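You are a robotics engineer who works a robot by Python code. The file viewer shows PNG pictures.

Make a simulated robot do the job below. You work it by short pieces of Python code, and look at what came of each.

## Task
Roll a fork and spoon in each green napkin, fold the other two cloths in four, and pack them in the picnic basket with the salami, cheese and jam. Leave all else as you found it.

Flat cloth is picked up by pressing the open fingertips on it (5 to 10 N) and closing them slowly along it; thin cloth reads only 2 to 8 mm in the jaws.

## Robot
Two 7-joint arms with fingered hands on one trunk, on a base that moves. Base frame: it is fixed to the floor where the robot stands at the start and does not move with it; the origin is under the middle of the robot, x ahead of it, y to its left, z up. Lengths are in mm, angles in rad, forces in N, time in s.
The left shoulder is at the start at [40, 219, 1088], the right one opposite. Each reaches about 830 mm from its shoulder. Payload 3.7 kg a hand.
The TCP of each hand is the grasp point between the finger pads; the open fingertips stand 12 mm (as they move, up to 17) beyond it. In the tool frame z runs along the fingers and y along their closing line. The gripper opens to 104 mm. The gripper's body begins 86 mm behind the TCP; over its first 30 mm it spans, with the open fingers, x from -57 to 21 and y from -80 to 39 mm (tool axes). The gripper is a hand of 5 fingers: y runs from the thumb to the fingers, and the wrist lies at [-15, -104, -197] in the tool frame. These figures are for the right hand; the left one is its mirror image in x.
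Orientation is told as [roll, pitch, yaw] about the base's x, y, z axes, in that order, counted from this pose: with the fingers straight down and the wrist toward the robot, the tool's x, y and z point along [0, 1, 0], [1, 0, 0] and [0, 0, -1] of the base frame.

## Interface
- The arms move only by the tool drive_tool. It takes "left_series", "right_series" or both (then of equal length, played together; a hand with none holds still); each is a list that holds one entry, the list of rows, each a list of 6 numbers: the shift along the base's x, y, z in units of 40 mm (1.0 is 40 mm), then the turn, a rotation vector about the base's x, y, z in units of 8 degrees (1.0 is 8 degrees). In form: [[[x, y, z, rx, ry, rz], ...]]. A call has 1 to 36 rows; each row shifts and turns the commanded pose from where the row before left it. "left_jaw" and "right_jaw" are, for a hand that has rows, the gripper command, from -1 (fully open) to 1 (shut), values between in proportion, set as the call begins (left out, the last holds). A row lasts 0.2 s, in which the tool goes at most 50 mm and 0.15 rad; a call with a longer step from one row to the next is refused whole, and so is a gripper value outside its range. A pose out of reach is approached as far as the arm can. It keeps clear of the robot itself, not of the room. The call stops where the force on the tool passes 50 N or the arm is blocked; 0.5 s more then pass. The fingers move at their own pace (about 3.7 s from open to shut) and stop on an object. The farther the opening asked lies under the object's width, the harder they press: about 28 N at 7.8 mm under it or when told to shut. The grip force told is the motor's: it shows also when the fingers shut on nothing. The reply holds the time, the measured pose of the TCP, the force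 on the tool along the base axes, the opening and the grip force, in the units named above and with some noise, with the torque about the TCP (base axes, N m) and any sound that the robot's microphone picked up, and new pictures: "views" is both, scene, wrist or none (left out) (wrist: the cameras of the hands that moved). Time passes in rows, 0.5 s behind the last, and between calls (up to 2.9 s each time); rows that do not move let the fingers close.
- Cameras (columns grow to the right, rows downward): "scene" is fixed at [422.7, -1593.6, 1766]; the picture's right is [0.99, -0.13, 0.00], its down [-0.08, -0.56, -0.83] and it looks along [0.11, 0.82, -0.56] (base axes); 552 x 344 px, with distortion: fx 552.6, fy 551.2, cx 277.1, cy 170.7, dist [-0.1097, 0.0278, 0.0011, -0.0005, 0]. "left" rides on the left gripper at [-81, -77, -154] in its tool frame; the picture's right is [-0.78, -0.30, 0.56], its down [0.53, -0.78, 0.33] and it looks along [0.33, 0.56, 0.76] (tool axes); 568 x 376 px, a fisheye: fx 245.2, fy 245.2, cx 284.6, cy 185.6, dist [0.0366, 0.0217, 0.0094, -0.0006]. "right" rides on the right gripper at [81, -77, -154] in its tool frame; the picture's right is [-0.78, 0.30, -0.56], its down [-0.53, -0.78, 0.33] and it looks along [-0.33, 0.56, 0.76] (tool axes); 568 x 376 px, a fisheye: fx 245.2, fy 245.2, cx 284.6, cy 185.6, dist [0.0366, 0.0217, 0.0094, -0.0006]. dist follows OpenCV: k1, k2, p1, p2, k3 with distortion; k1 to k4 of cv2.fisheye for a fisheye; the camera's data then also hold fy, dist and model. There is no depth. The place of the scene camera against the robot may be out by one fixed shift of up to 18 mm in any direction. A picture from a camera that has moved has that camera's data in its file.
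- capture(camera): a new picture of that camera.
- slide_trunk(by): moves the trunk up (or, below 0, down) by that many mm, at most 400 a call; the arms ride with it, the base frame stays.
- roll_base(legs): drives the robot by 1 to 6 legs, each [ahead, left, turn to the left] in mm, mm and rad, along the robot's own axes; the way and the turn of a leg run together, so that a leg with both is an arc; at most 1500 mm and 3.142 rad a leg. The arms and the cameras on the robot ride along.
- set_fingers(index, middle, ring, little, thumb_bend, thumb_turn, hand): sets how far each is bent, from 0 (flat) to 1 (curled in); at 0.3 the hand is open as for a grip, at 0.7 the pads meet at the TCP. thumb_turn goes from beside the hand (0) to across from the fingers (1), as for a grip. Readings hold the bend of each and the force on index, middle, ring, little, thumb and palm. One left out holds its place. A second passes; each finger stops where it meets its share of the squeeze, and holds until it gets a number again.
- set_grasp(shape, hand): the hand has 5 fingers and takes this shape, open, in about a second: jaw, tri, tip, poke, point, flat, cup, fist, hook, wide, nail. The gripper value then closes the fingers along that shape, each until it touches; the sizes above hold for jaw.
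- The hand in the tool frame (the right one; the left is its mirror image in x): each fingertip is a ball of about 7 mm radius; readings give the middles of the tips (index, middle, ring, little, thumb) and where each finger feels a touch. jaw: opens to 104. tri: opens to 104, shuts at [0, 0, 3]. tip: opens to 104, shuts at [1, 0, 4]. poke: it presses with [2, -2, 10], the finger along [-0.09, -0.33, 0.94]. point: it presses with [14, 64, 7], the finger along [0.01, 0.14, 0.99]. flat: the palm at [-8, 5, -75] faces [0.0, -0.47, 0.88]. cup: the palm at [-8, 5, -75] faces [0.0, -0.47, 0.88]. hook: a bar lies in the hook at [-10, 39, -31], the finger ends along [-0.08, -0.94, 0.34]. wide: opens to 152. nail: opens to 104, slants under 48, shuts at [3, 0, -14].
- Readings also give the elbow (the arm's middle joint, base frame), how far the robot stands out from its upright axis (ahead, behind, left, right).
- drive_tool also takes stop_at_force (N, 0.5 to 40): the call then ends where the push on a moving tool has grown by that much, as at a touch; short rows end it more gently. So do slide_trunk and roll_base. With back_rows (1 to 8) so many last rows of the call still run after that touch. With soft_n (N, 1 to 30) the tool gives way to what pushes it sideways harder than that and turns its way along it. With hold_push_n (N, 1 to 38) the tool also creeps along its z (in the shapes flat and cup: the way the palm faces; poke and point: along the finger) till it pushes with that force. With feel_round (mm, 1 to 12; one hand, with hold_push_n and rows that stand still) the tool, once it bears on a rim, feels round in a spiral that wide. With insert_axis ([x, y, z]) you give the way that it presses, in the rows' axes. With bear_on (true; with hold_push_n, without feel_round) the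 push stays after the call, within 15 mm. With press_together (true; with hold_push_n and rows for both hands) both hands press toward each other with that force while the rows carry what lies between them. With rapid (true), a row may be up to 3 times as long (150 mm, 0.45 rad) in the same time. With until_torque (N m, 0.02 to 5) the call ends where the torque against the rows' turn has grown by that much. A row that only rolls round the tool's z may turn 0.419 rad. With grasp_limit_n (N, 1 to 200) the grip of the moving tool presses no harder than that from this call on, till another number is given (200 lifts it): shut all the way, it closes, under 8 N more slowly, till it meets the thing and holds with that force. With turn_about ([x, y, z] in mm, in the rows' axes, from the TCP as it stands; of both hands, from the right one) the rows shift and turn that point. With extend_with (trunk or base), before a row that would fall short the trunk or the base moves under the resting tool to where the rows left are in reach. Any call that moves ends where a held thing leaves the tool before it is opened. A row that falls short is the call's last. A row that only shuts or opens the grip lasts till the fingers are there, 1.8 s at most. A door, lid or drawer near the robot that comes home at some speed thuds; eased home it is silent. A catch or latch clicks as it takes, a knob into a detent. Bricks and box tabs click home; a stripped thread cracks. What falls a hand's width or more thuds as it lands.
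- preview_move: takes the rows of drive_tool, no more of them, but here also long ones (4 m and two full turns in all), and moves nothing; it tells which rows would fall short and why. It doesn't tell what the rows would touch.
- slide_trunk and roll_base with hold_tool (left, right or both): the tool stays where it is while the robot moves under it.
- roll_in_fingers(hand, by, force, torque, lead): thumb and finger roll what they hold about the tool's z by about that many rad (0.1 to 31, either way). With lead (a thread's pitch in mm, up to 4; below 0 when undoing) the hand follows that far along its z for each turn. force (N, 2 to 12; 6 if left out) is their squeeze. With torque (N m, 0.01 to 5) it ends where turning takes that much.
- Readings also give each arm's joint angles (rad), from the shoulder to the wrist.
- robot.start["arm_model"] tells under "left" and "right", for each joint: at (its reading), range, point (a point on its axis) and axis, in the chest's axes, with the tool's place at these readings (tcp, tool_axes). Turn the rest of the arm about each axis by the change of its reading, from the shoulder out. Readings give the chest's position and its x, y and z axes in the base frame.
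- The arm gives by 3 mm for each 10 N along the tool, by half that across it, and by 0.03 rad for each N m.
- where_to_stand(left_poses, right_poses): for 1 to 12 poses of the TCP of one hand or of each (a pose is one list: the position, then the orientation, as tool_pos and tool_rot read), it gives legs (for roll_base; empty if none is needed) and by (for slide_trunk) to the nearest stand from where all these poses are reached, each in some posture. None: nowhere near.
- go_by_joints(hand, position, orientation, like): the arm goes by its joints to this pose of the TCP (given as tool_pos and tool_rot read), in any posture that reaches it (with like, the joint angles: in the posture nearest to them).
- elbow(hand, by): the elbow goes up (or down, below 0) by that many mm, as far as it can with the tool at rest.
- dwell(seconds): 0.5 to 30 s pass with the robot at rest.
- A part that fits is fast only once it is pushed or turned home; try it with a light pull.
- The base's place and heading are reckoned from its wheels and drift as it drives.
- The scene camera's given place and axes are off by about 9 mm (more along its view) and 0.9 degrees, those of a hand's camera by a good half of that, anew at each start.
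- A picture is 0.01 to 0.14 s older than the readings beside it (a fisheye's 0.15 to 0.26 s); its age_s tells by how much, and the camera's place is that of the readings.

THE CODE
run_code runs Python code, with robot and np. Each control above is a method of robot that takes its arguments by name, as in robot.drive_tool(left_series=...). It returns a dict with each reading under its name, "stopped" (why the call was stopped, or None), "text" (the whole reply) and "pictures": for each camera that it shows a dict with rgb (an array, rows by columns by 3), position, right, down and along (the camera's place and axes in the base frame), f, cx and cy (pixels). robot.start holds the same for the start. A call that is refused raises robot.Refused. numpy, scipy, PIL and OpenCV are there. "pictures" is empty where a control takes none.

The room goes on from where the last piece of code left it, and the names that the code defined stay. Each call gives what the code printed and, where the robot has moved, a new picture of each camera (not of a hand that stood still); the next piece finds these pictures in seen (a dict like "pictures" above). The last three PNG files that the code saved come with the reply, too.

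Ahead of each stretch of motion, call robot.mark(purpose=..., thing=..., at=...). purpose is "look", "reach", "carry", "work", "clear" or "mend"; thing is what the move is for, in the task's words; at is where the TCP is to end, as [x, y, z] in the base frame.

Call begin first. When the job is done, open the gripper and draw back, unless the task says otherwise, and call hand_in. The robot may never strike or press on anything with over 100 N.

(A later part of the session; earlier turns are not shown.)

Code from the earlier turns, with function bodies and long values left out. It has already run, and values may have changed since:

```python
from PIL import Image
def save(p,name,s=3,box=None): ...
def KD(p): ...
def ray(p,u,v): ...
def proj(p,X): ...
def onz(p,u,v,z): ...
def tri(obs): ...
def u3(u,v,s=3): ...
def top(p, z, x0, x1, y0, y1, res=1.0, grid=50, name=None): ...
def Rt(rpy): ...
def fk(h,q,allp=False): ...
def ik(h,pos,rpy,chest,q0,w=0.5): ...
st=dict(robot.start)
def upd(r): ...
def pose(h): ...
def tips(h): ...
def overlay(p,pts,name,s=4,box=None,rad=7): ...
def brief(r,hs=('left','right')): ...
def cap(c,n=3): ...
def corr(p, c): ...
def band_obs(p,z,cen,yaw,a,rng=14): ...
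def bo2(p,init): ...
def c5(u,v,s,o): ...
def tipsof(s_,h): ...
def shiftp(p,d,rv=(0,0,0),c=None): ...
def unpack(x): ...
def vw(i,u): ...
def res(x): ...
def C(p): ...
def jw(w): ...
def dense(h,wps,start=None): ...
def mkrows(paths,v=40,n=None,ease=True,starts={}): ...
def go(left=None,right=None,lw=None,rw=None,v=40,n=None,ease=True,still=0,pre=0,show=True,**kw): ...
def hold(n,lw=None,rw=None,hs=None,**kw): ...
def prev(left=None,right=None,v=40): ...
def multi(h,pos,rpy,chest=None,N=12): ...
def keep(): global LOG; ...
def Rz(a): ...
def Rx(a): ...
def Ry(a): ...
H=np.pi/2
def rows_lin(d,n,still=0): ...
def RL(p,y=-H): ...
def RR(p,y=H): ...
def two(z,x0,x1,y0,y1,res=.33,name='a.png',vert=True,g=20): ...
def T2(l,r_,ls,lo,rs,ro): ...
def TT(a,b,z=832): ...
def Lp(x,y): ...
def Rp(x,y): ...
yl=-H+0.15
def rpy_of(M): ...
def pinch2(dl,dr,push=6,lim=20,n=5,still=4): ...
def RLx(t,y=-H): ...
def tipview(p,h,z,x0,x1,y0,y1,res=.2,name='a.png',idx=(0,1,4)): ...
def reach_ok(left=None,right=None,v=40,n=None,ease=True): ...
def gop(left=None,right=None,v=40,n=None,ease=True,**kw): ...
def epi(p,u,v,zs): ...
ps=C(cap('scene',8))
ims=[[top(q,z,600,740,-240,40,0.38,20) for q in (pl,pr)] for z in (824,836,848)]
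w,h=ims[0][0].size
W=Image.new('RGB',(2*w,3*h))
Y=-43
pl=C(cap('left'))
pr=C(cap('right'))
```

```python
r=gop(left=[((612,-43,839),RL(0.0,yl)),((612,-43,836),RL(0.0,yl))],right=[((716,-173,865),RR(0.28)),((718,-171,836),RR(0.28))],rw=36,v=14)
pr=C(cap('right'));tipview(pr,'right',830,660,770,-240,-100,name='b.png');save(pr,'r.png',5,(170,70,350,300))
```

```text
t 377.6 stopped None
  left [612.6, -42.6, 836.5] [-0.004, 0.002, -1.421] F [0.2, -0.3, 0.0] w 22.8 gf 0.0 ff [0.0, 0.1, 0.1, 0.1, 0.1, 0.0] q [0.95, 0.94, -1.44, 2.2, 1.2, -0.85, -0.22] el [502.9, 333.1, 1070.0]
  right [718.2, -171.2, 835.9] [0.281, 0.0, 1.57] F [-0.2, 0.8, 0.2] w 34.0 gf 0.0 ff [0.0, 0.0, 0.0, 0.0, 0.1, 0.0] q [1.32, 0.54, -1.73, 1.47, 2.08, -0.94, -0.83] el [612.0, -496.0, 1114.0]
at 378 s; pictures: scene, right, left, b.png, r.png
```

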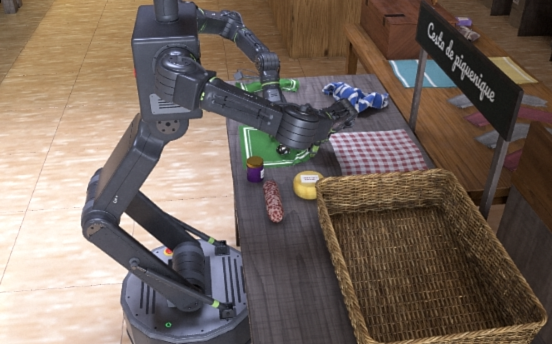

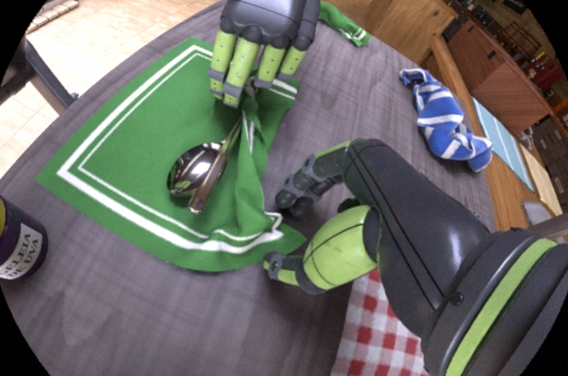

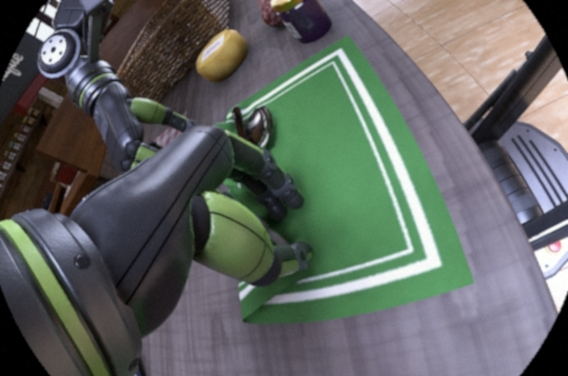

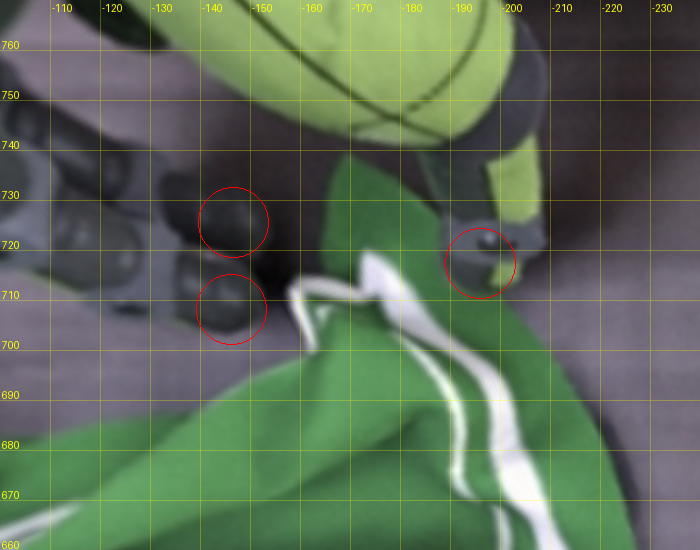

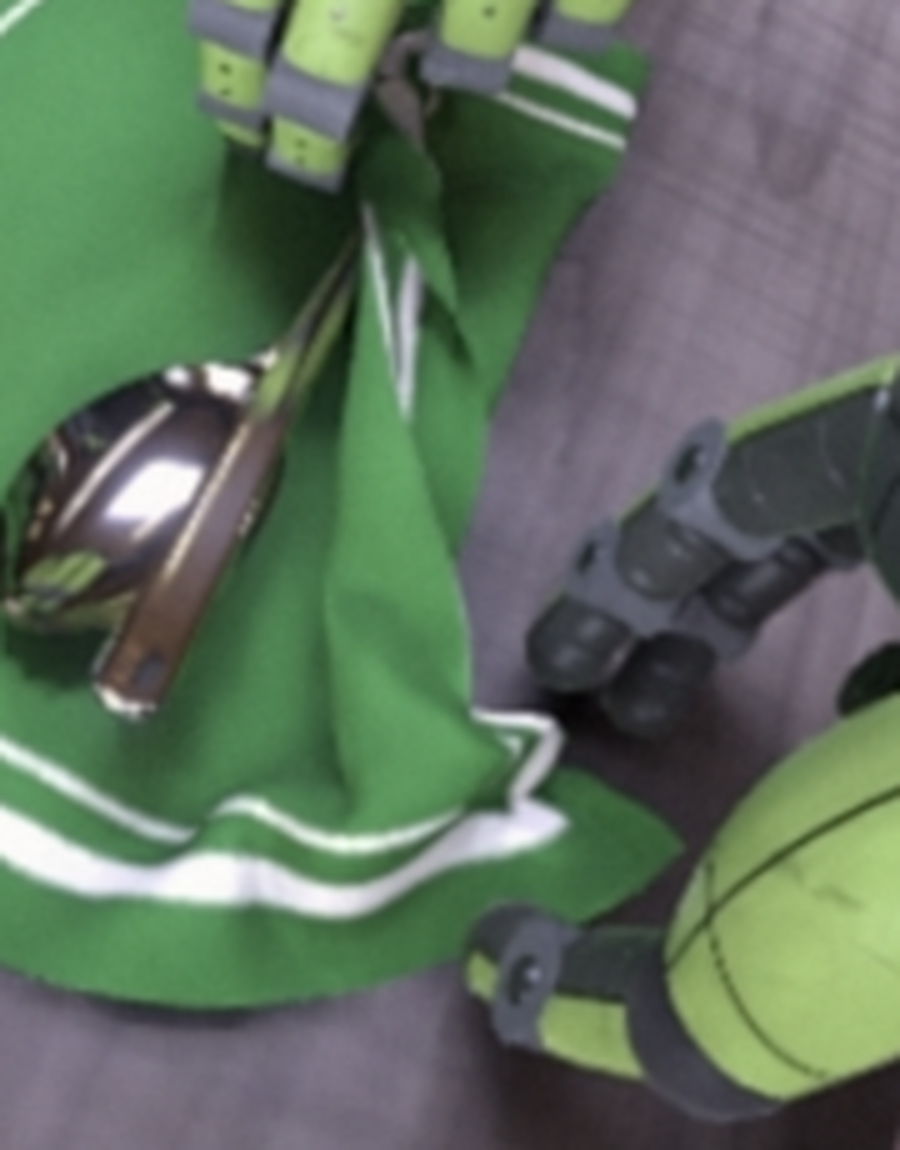

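```python
r=hold(7,rw=0,grasp_limit_n=20)
r=gop(right=[((714,-174,858),RR(0.12)),((695,-183,880),RR(-0.25)),((665,-190,888),RR(-0.6))],v=18,still=1)
pl=C(cap('left'));pr=C(cap('right'))
save(pl,'l.png',4,(190,50,420,330));save(pr,'r.png',4,(150,60,370,320))
```

```text
t 381.0 stopped None
  right [717.8, -171.1, 836.0] [0.281, 0.0, 1.57] F [-0.5, 0.8, 0.4] w 0.0 gf 8.8 ff [0.0, 0.2, 0.1, 0.0, 0.1, 0.0] q [1.32, 0.54, -1.73, 1.47, 2.08, -0.94, -0.83] el [612.0, -496.0, 1114.0]
t 385.2 stopped None
  right [664.7, -190.5, 888.5] [-0.598, 0.003, 1.569] F [0.4, -0.3, -1.1] w 0.0 gf 8.9 ff [0.1, 0.0, 0.1, 0.0, 0.0, 0.0] q [1.26, 0.88, -1.79, 2.38, 0.42, -0.8, 0.12] el [546.1, -582.2, 1118.0]
at 385 s; pictures: scene, right, l.png, r.png
```

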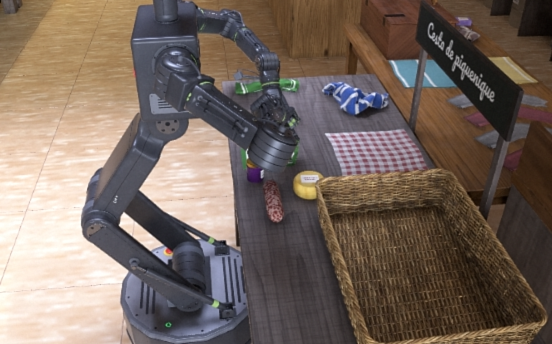

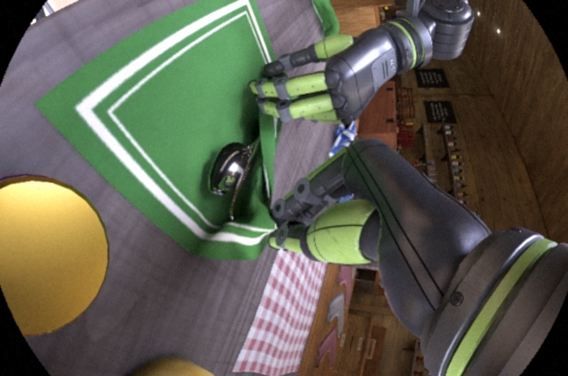

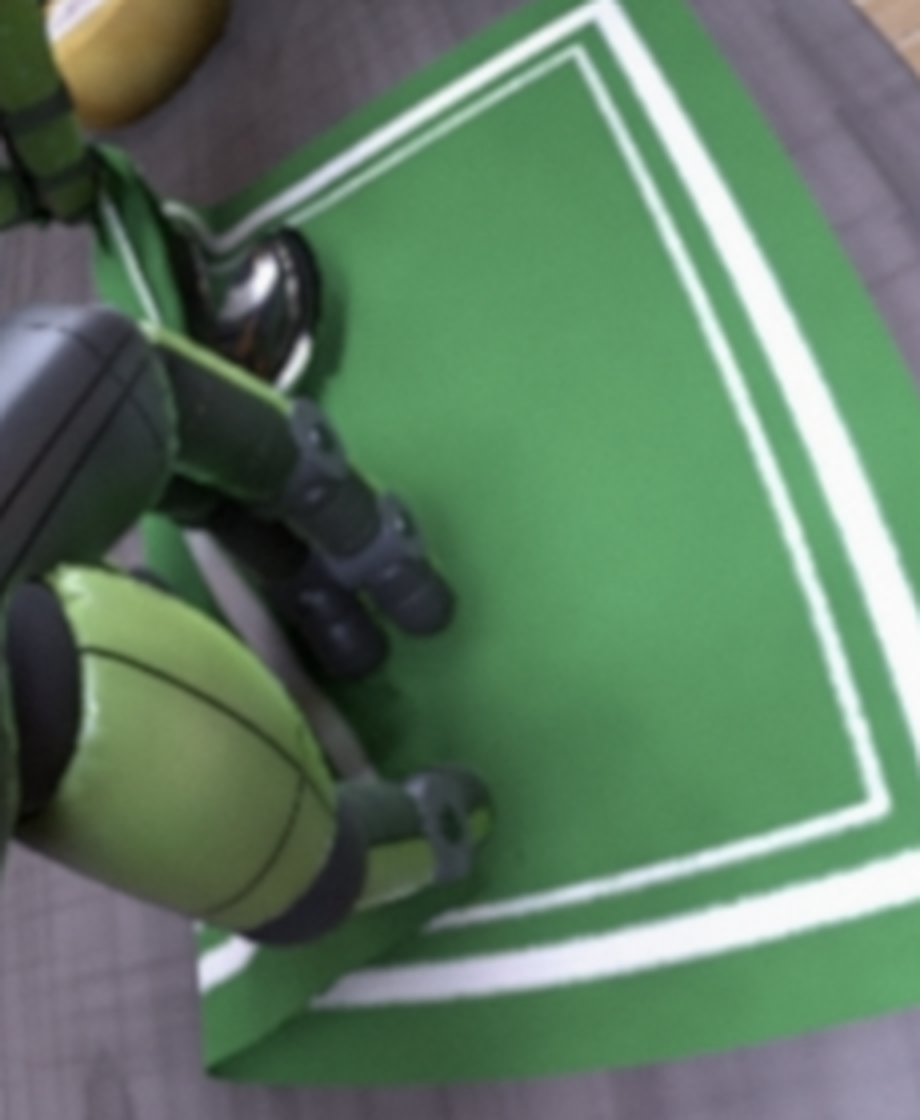

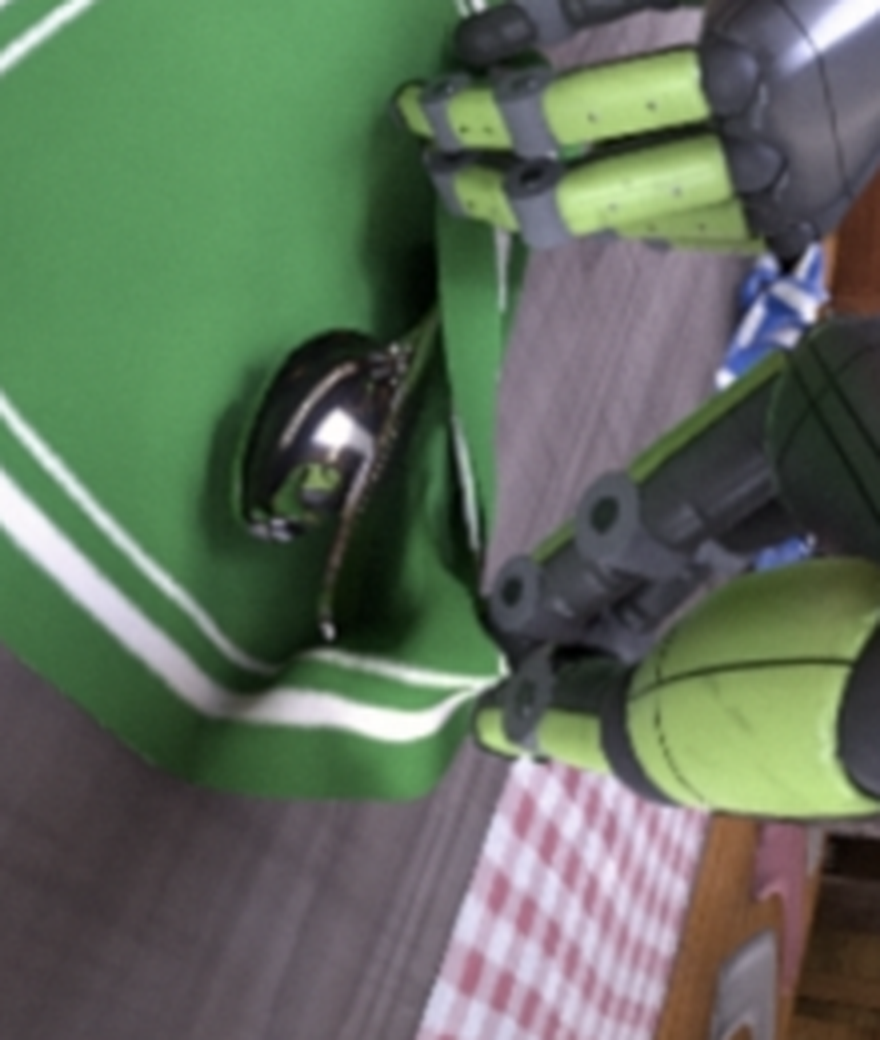

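```python
robot.mark(purpose='work',thing='green napkin',at=[612,-189,858])
r=gop(right=[((642,-191,884),RR(-0.66)),((624,-190,872),RR(-0.66)),((612,-189,858),RR(-0.62))],v=9,still=1)
pl=C(cap('left'));pr=C(cap('right'));ps=C(cap('scene',6))
save(pl,'l.png',4,(190,50,420,330));save(pr,'r.png',4,(150,60,370,320));save(ps,'s.png',10,(250,95,340,175))
```

```text
t 387.5 stopped None
  right [612.1, -188.5, 857.8] [-0.627, -0.005, 1.574] F [0.5, -0.2, -1.2] w 0.0 gf 9.2 ff [0.1, 0.1, 0.0, 0.1, 0.0, 0.0] q [1.05, 0.89, -1.83, 2.47, 0.09, -0.9, 0.21] el [525.0, -582.8, 1076.0]
at 388 s; pictures: scene, right, l.png, r.png, s.png
```

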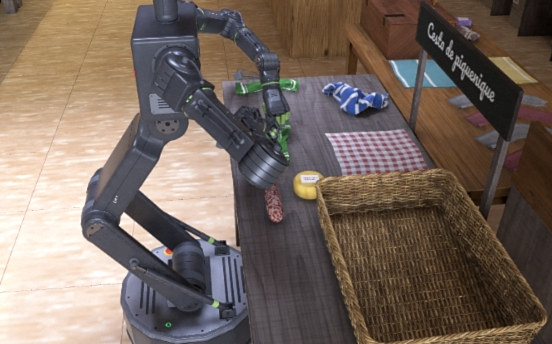

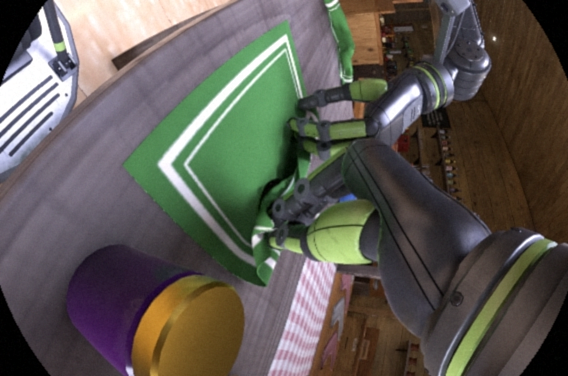

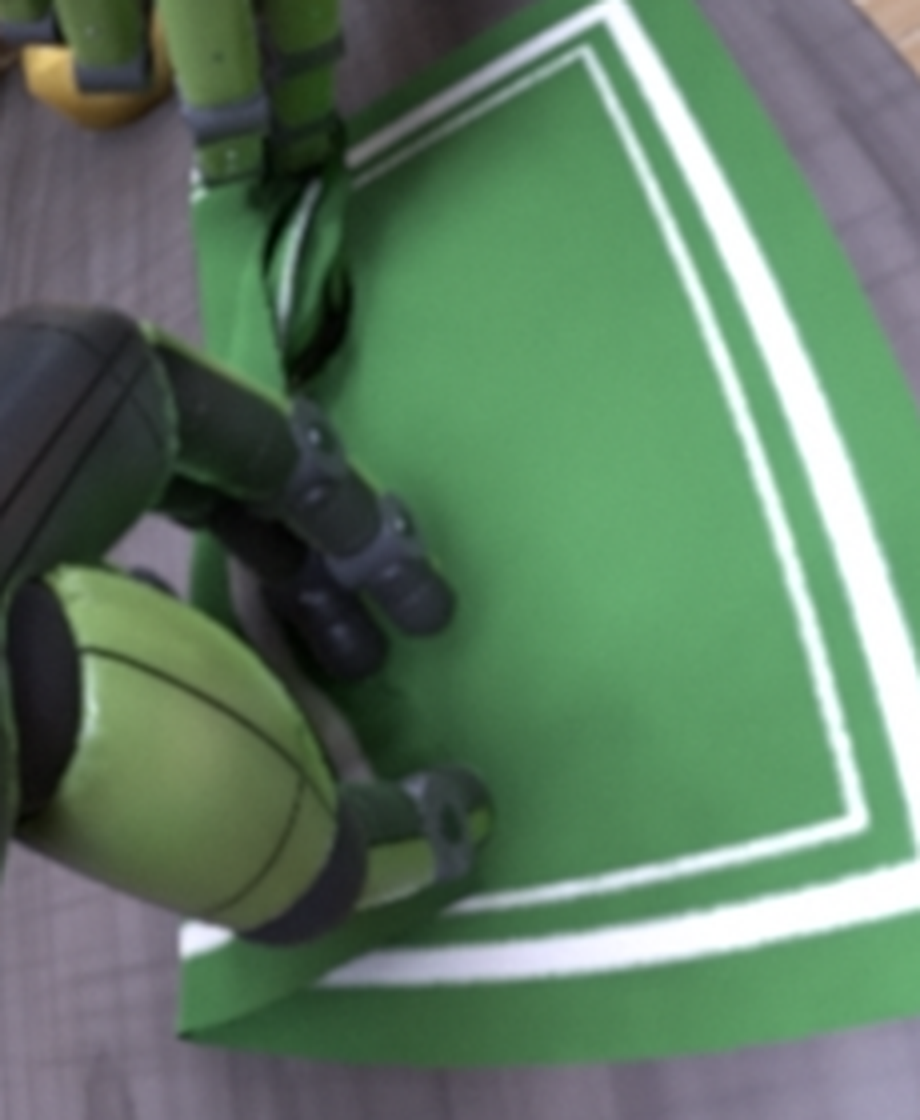

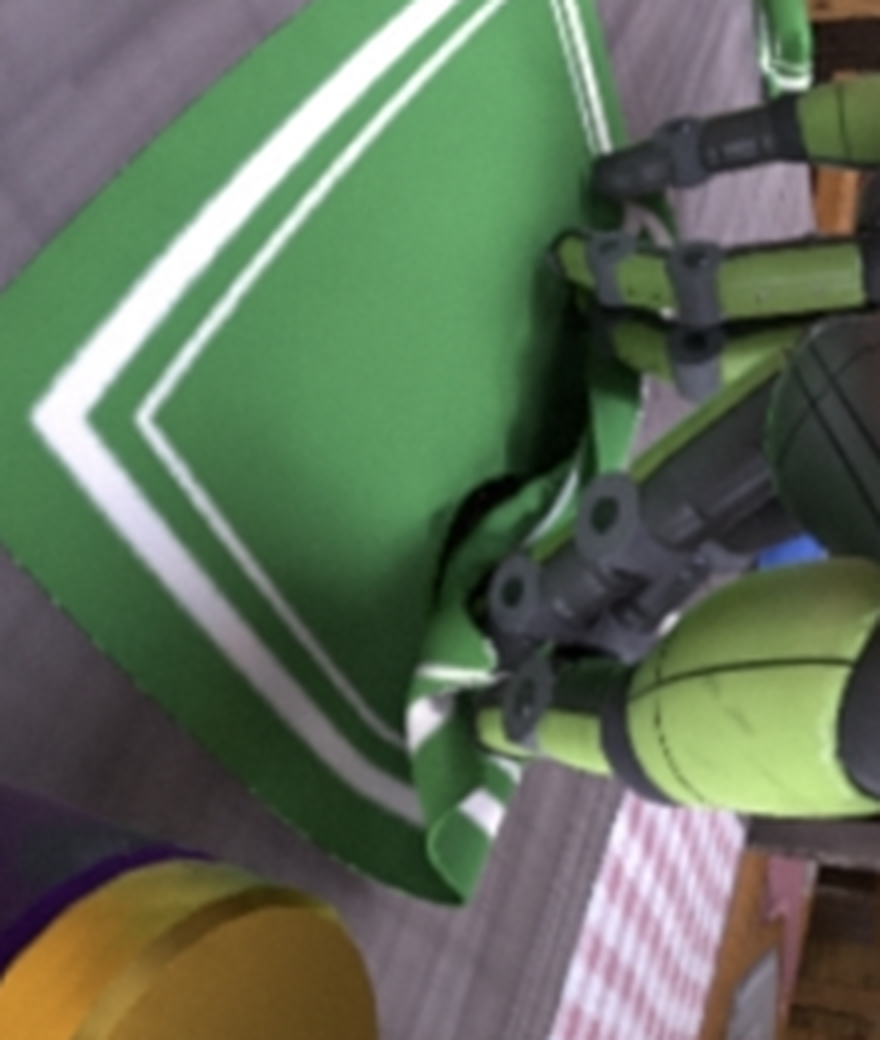

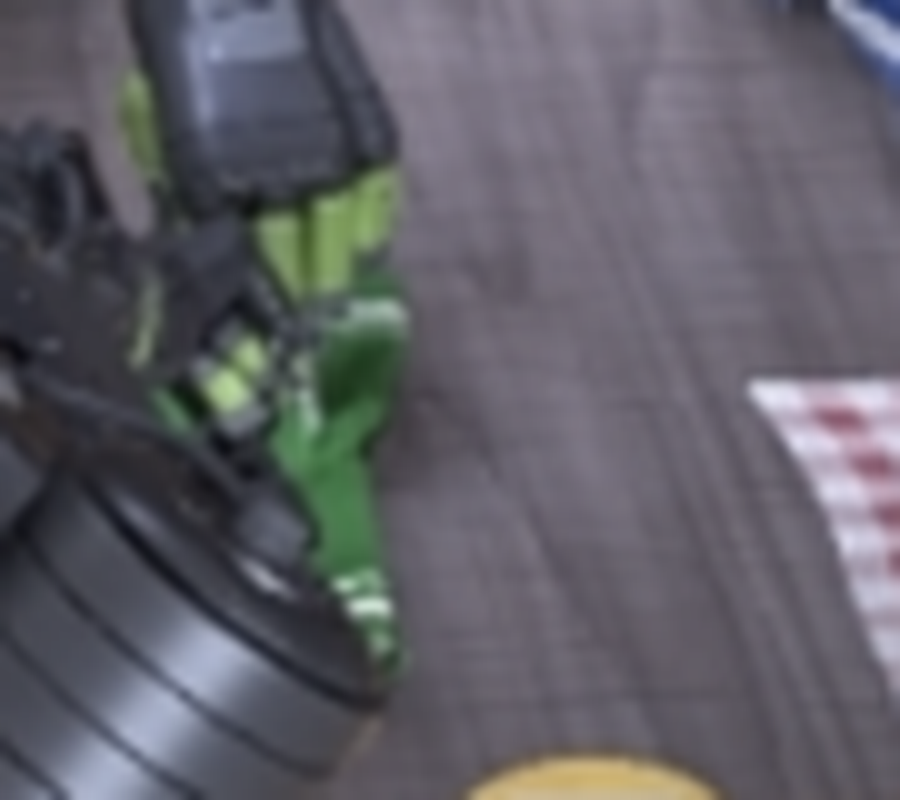

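```python
robot.mark(purpose='clear',thing='green napkin',at=[612,-189,898])
r=hold(4,rw=26)
r=upd(robot.slide_trunk(by=40));brief(r);print(r['chest position'],r['trunk travel left (down, up)'])
pl=C(cap('left'));pr=C(cap('right'));ps=C(cap('scene',6))
two(823,460,720,-260,60,0.4);save(ps,'s.png',10,(230,95,330,185));save(pr,'r.png',4,(150,60,370,320))
```

```text
t 389.1 stopped None
  right [612.3, -188.6, 858.2] [-0.628, -0.005, 1.575] F [0.3, -0.6, -1.4] w 26.8 gf 0.0 ff [0.1, 0.0, 0.0, 0.0, 0.0, 0.1] q [1.06, 0.89, -1.83, 2.47, 0.09, -0.9, 0.21] el [525.1, -583.0, 1076.8]
t 390.2 stopped None
  left [612.4, -43.1, 875.5] [-0.004, 0.002, -1.421] F [0.2, -0.4, 0.0] w 22.8 gf 0.1 ff [0.0, 0.0, 0.0, 0.1, 0.0, 0.0] q [0.97, 0.94, -1.46, 2.19, 1.2, -0.84, -0.22] el [505.1, 333.1, 1112.0]
  right [612.1, -188.9, 896.9] [-0.628, -0.004, 1.575] F [0.1, -0.7, -1.3] w 26.8 gf 0.2 ff [0.0, 0.0, 0.0, 0.1, 0.0, 0.0] q [1.07, 0.89, -1.85, 2.48, 0.08, -0.9, 0.22] el [526.8, -583.1, 1118.0]
[300.1, -131.3, 1225.4] [-463.0, 8.0]
at 390 s; pictures: scene, right, left, a.png, s.png, r.png
```

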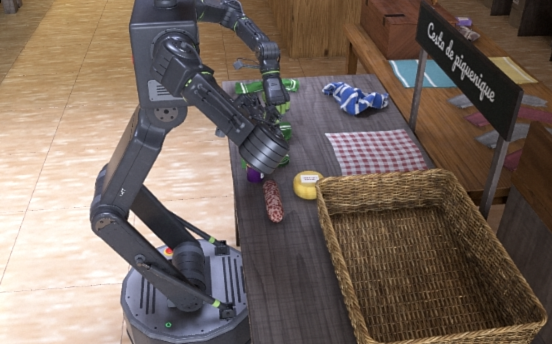

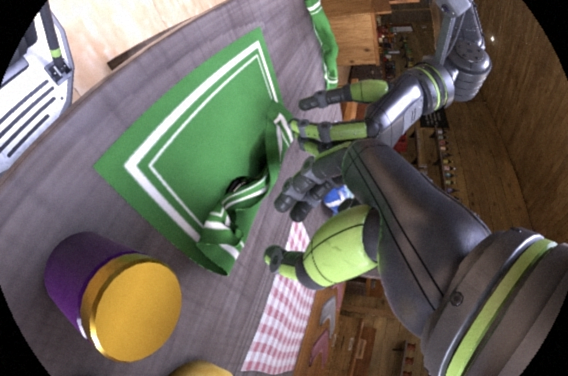

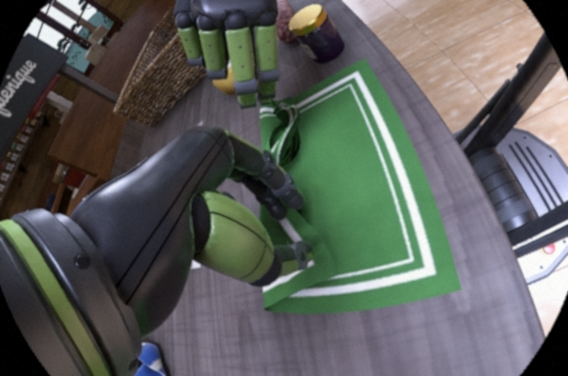

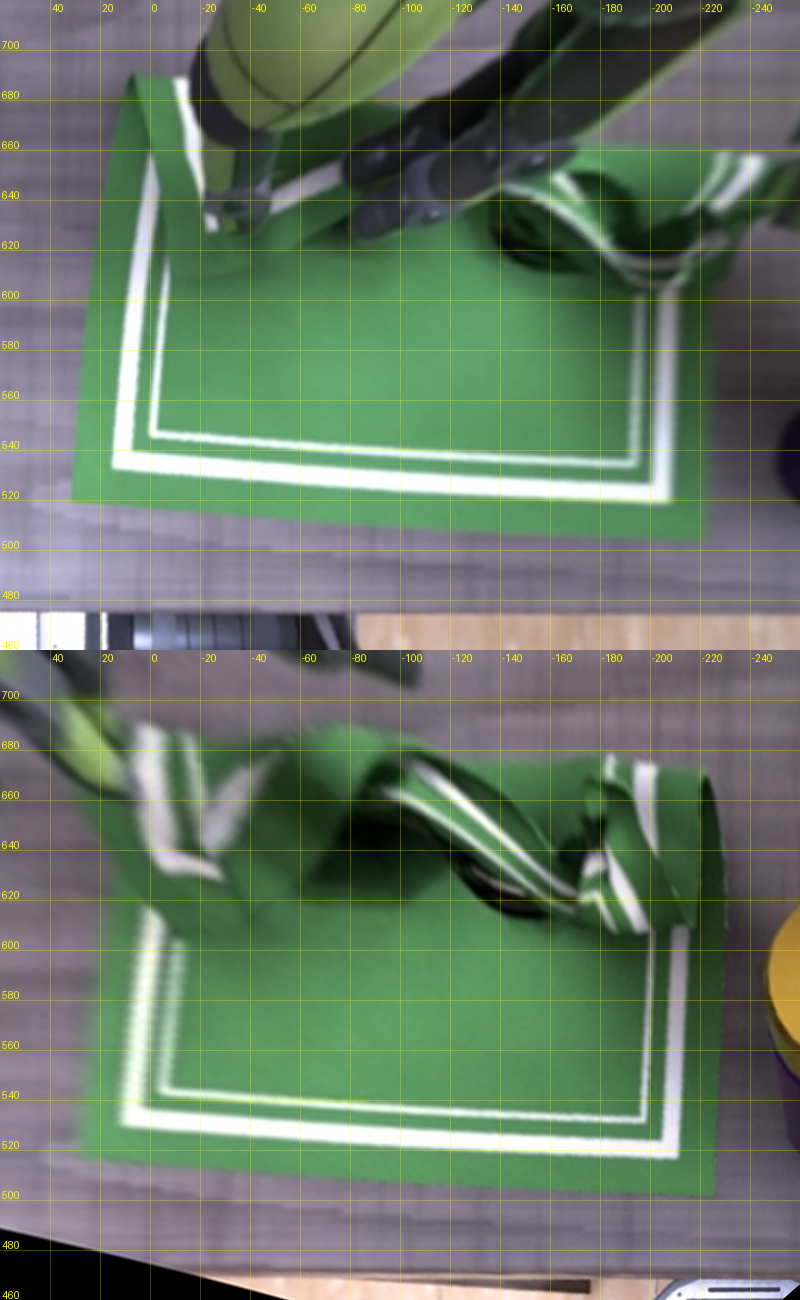

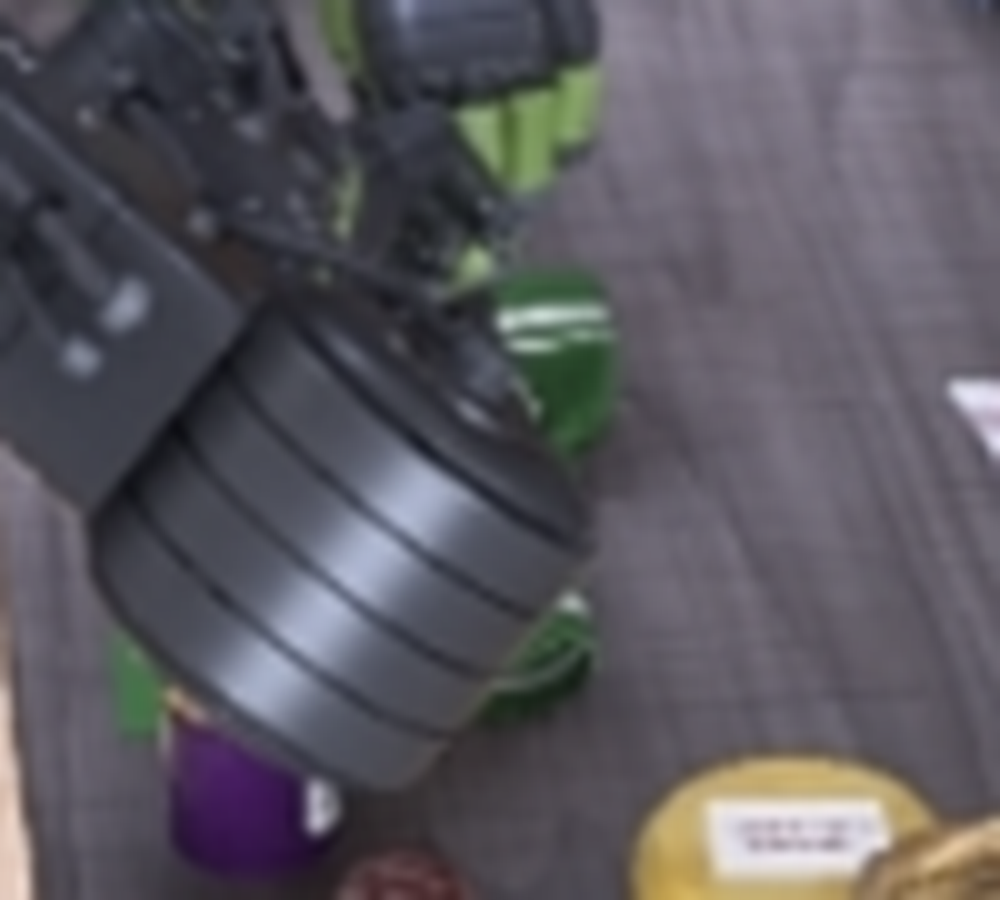

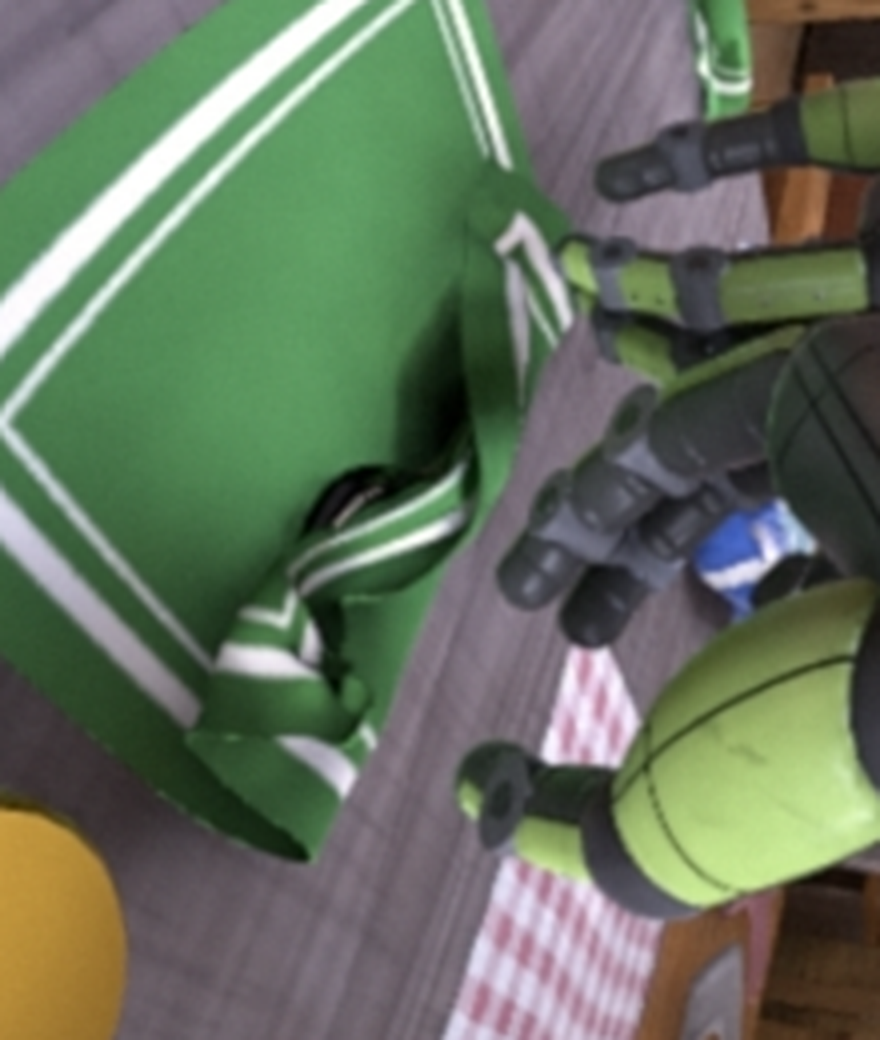

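```python
da=-0.067
robot.mark(purpose='reach',thing='green napkin',at=[532,0,836])
r=gop(left=[((570,-20,878),RL(0,-H+0.04)),((534,0,856),RL(0,-H+da)),((532,0,837),RL(0,-H+da))],right=[((570,-189,895),RR(-0.3)),((522,-190,862),RR(0,H+da)),((519,-190,837),RR(0,H+da))],lw=32,rw=32,v=22)
pr=C(cap('right'));pl=C(cap('left'))
tipview(pl,'left',823,490,580,-70,60,name='a.png');tipview(pr,'right',823,480,570,-260,-130,name='b.png')
```

```text
t 393.3 stopped None
  left [531.8, 0.8, 837.2] [0.002, -0.005, -1.637] F [0.3, -0.3, 0.4] w 28.8 gf 0.0 ff [0.1, 0.0, 0.0, 0.0, 0.0, 0.0] q [0.83, 1.12, -1.56, 2.29, 1.23, -0.73, -0.57] el [449.9, 366.2, 1122.1]
  right [518.9, -189.4, 837.6] [0.003, -0.002, 1.505] F [-0.1, 0.0, 0.0] w 30.2 gf 0.0 ff [0.0, 0.0, 0.1, 0.0, 0.1, 0.0] q [1.09, 0.86, -1.92, 2.35, 0.7, -0.7, 0.22] el [534.0, -577.0, 1117.1]
at 393 s; pictures: scene, right, left, a.png, b.png
```

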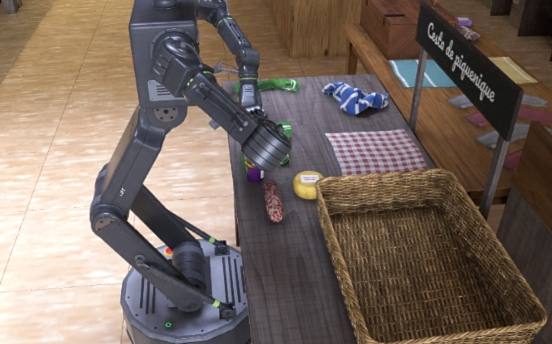

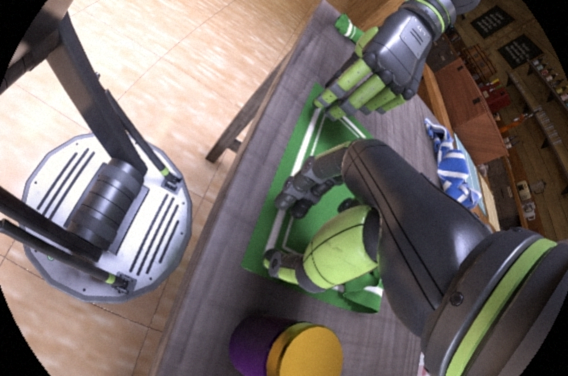

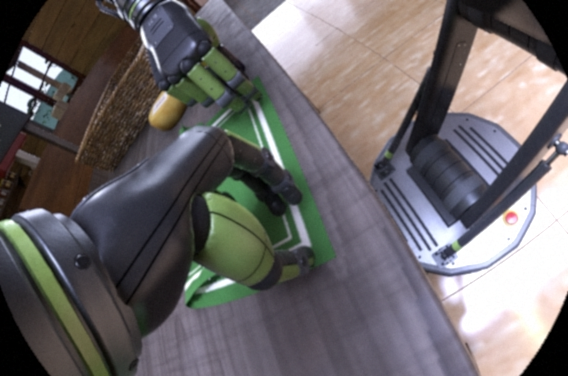

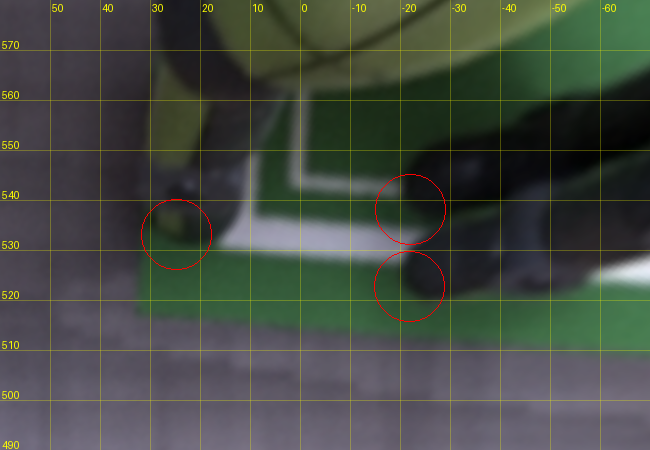

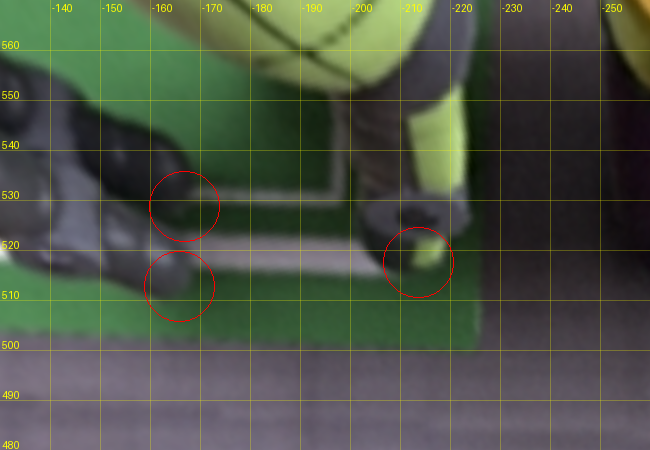

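```python
r=go(left=[((529,0,835.5),None)],right=[((516,-189.5,835.5),None)],n=2,show=False)
robot.mark(purpose='work',thing='green napkin',at=[690,-12,880])
r=pinch2([-0.8,-11,0],[0.8,11,0],push=7)
yL=st['left_tool_pos'][1];yR=st['right_tool_pos'][1]
r=gop(left=[((536,yL,858),RL(0.08,-H+da)),((565,yL-2,890),RL(0.25,-H+da))],right=[((523,yR,858),RR(0.08,H+da)),((552,yR-2,890),RR(0.25,H+da))],v=16)
```

```text
t 395.3 stopped None
  left [530.0, -1.1, 833.7] [0.005, -0.007, -1.635] F [0.8, 0.6, 7.2] w 30.8 gf 0.1 ff [0.0, 0.0, 0.1, 0.1, 1.6, 0.0] q [0.82, 1.12, -1.56, 2.29, 1.21, -0.72, -0.56] el [451.2, 364.9, 1119.1]
  right [516.1, -189.2, 832.9] [0.003, 0.002, 1.505] F [0.3, -0.7, 6.7] w 31.8 gf 0.0 ff [0.0, 0.0, 0.0, 0.0, 0.1, 0.1] q [1.07, 0.85, -1.92, 2.34, 0.67, -0.7, 0.22] el [533.1, -576.0, 1113.0]
t 397.6 stopped None
  left [528.2, -12.6, 832.7] [0.005, -0.009, -1.637] F [0.4, -2.1, 4.0] w 0.0 gf 19.8 ff [0.1, 0.0, 0.0, 0.0, 0.0, 0.1] q [0.81, 1.08, -1.56, 2.29, 1.16, -0.73, -0.51] el [457.1, 359.0, 1111.1]
  right [516.4, -177.4, 833.8] [0.002, -0.001, 1.506] F [-1.2, 2.5, 6.6] w 0.0 gf 19.6 ff [0.1, 1.0, 0.1, 0.0, 0.0, 0.0] q [1.06, 0.81, -1.9, 2.34, 0.66, -0.72, 0.25] el [539.0, -567.0, 1107.0]
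t 400.1 stopped None
  left [566.0, -13.3, 888.2] [-0.248, -0.011, -1.637] F [0.3, 0.3, 0.1] w 0.0 gf 3.2 ff [0.1, 0.0, 0.0, 0.0, 0.0, 0.1] q [1.0, 0.99, -1.45, 2.12, 1.7, -0.99, -0.63] el [497.0, 343.1, 1124.9]
  right [552.7, -180.7, 887.1] [0.252, 0.016, 1.506] F [-0.5, 0.9, -0.1] w 0.0 gf 20.1 ff [0.0, 0.1, 0.0, 0.0, 0.1, 0.1] q [1.36, 0.79, -1.92, 2.2, 1.48, -0.65, -0.12] el [570.0, -561.9, 1171.9]
at 400 s; pictures: scene, right, left
```

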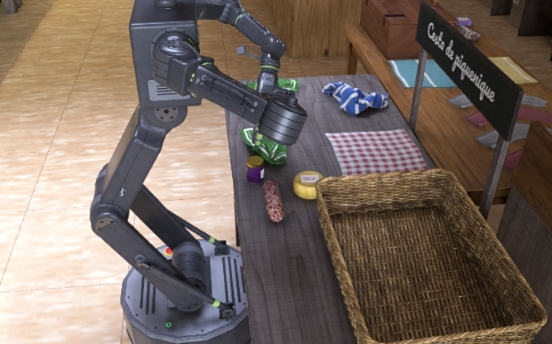

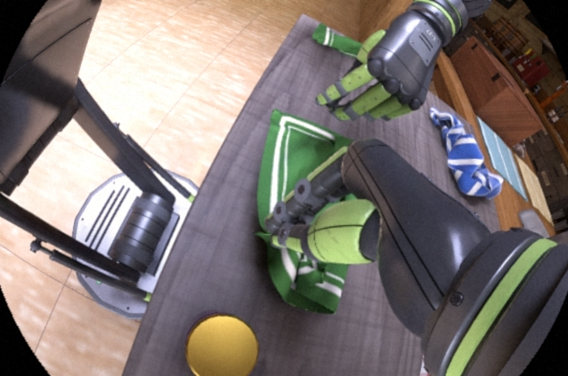

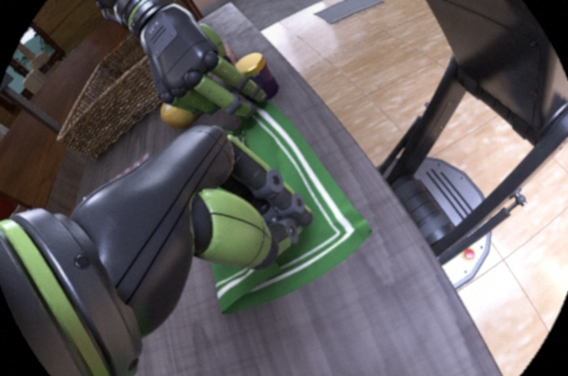

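```python
pl=C(cap('left'));top(pl,823,480,700,-150,60,0.25,10,name='a.png');print(tips('left').round(1),st['left_fingertips'])
```

```text
[[555.3 -15.5 886.3]
 [575.  -14.8 882.6]
 [605.8  -9.2 942.4]
 [618.1  -9.2 944.6]
 [566.1 -13.5 888.3]] [[-9.7, 2.9, 4.5], [10.2, 0.8, 3.2], [24.9, -6.1, -62.3], [36.3, -6.9, -67.5], [0.1, 0.2, -0.1]]
at 401 s; pictures: a.png
```

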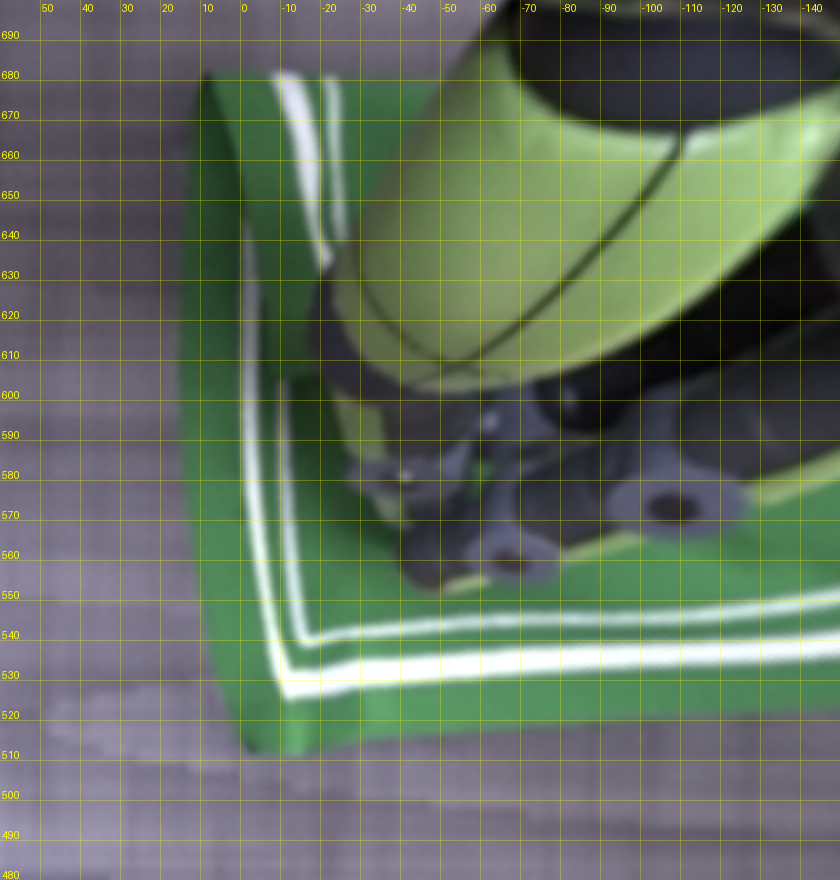

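```python
robot.mark(purpose='mend',thing='green napkin',at=[530,-31,836])
r=gop(left=[((545,-24,872),RL(0.1)),((531,-31,852),RL(0,-H+0.05)),((530,-31,836),RL(0,-H+0.05))],lw=39,v=12,still=2)
pl=C(cap('left'));tipview(pl,'left',823,490,580,-100,30,name='a.png')
r=pinch2([0,-2,0],None,push=7,n=6,still=4)
yL=st['left_tool_pos'][1]
r=gop(left=[((538,yL+3,858),RL(0.08,-H)),((565,yL+12,886),RL(0.25,-H+da))],v=16)
```

```text
t 403.6 stopped None
  left [529.3, -31.1, 835.8] [-0.005, -0.002, -1.529] F [0.2, -0.1, -0.1] w 39.2 gf 0.1 ff [0.0, 0.0, 0.0, 0.0, 0.0, 0.1] q [0.81, 1.03, -1.57, 2.33, 0.98, -0.75, -0.24] el [466.0, 350.0, 1101.0]
t 404.9 stopped None
  left [529.5, -32.2, 833.2] [-0.004, -0.005, -1.529] F [-0.5, 1.0, 9.1] w 38.8 gf 0.1 ff [0.0, 0.0, 0.0, 0.0, 0.3, 0.0] q [0.8, 1.02, -1.57, 2.32, 0.98, -0.74, -0.25] el [466.0, 349.0, 1099.0]
t 409.0 stopped None
  left [530.2, -33.6, 833.4] [-0.002, -0.005, -1.529] F [0.2, 0.3, 6.2] w 0.0 gf 20.5 ff [0.0, 1.6, 0.1, 0.0, 0.1, 0.0] q [0.8, 1.02, -1.57, 2.32, 0.97, -0.75, -0.24] el [467.2, 348.2, 1097.9]
t 411.1 stopped None
  left [564.9, -21.9, 883.7] [-0.251, -0.013, -1.635] F [0.2, -1.2, 0.0] w 0.0 gf 20.0 ff [0.0, 0.0, 0.1, 0.0, 0.1, 0.0] q [1.01, 0.96, -1.48, 2.12, 1.68, -0.97, -0.61] el [502.9, 337.9, 1124.0]
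at 411 s; pictures: scene, left, a.png
```

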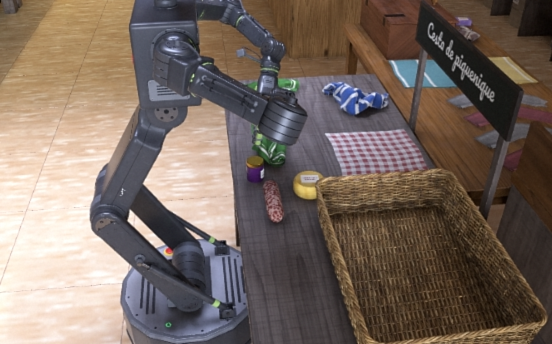

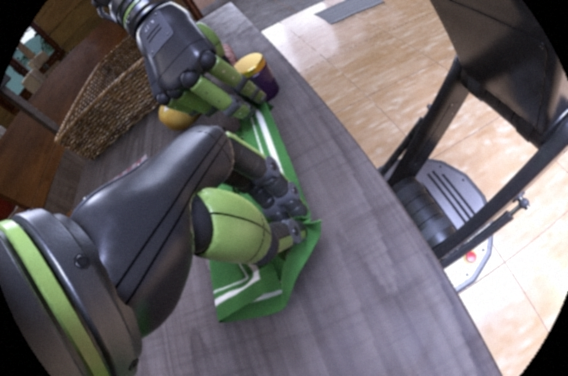

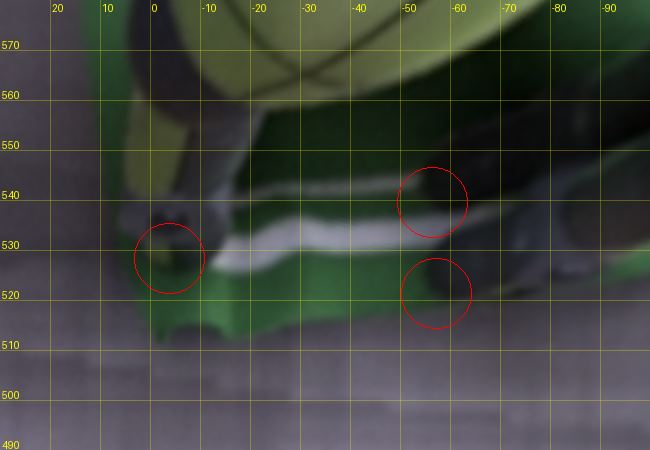

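```python
robot.mark(purpose='work',thing='green napkin',at=[682,-27,890])
yL,yR=-25,-182
r=gop(left=[((603,yL,903),RL(0.48,-H+da)),((645,yL-1,903),RL(0.75,-H+da)),((680,yL-2,891),RL(0.95,-H+da))],right=[((588,yR,903),RR(0.48,H+da)),((625,yR-1,903),RR(0.75,H+da)),((655,yR-1,891),RR(0.95,H+da))],v=17)
pl=C(cap('left'));pr=C(cap('right'));ps=C(cap('scene',6))
save(pl,'l.png',3,(130,40,470,360));save(pr,'r.png',3,(100,40,440,360));save(ps,'s.png',10,(240,95,340,185))
```

```text
t 414.9 stopped None
  left [680.1, -26.6, 890.7] [-0.947, -0.051, -1.607] F [0.5, 0.1, 0.0] w 0.0 gf 19.9 ff [0.1, 0.0, 0.0, 0.0, 0.0, 0.0] q [1.08, 0.41, -1.43, 0.92, 2.28, -1.7, -0.88] el [601.2, 197.9, 1088.0]
  right [655.2, -183.3, 890.8] [0.948, 0.058, 1.533] F [-1.4, 3.4, -0.4] w 0.0 gf 19.5 ff [0.0, 0.0, 0.0, 0.1, 0.1, 0.0] q [1.19, 0.44, -1.68, 1.16, 2.42, -1.4, -0.7] el [613.1, -467.0, 1114.9]
at 415 s; pictures: scene, right, left, l.png, r.png, s.png
```

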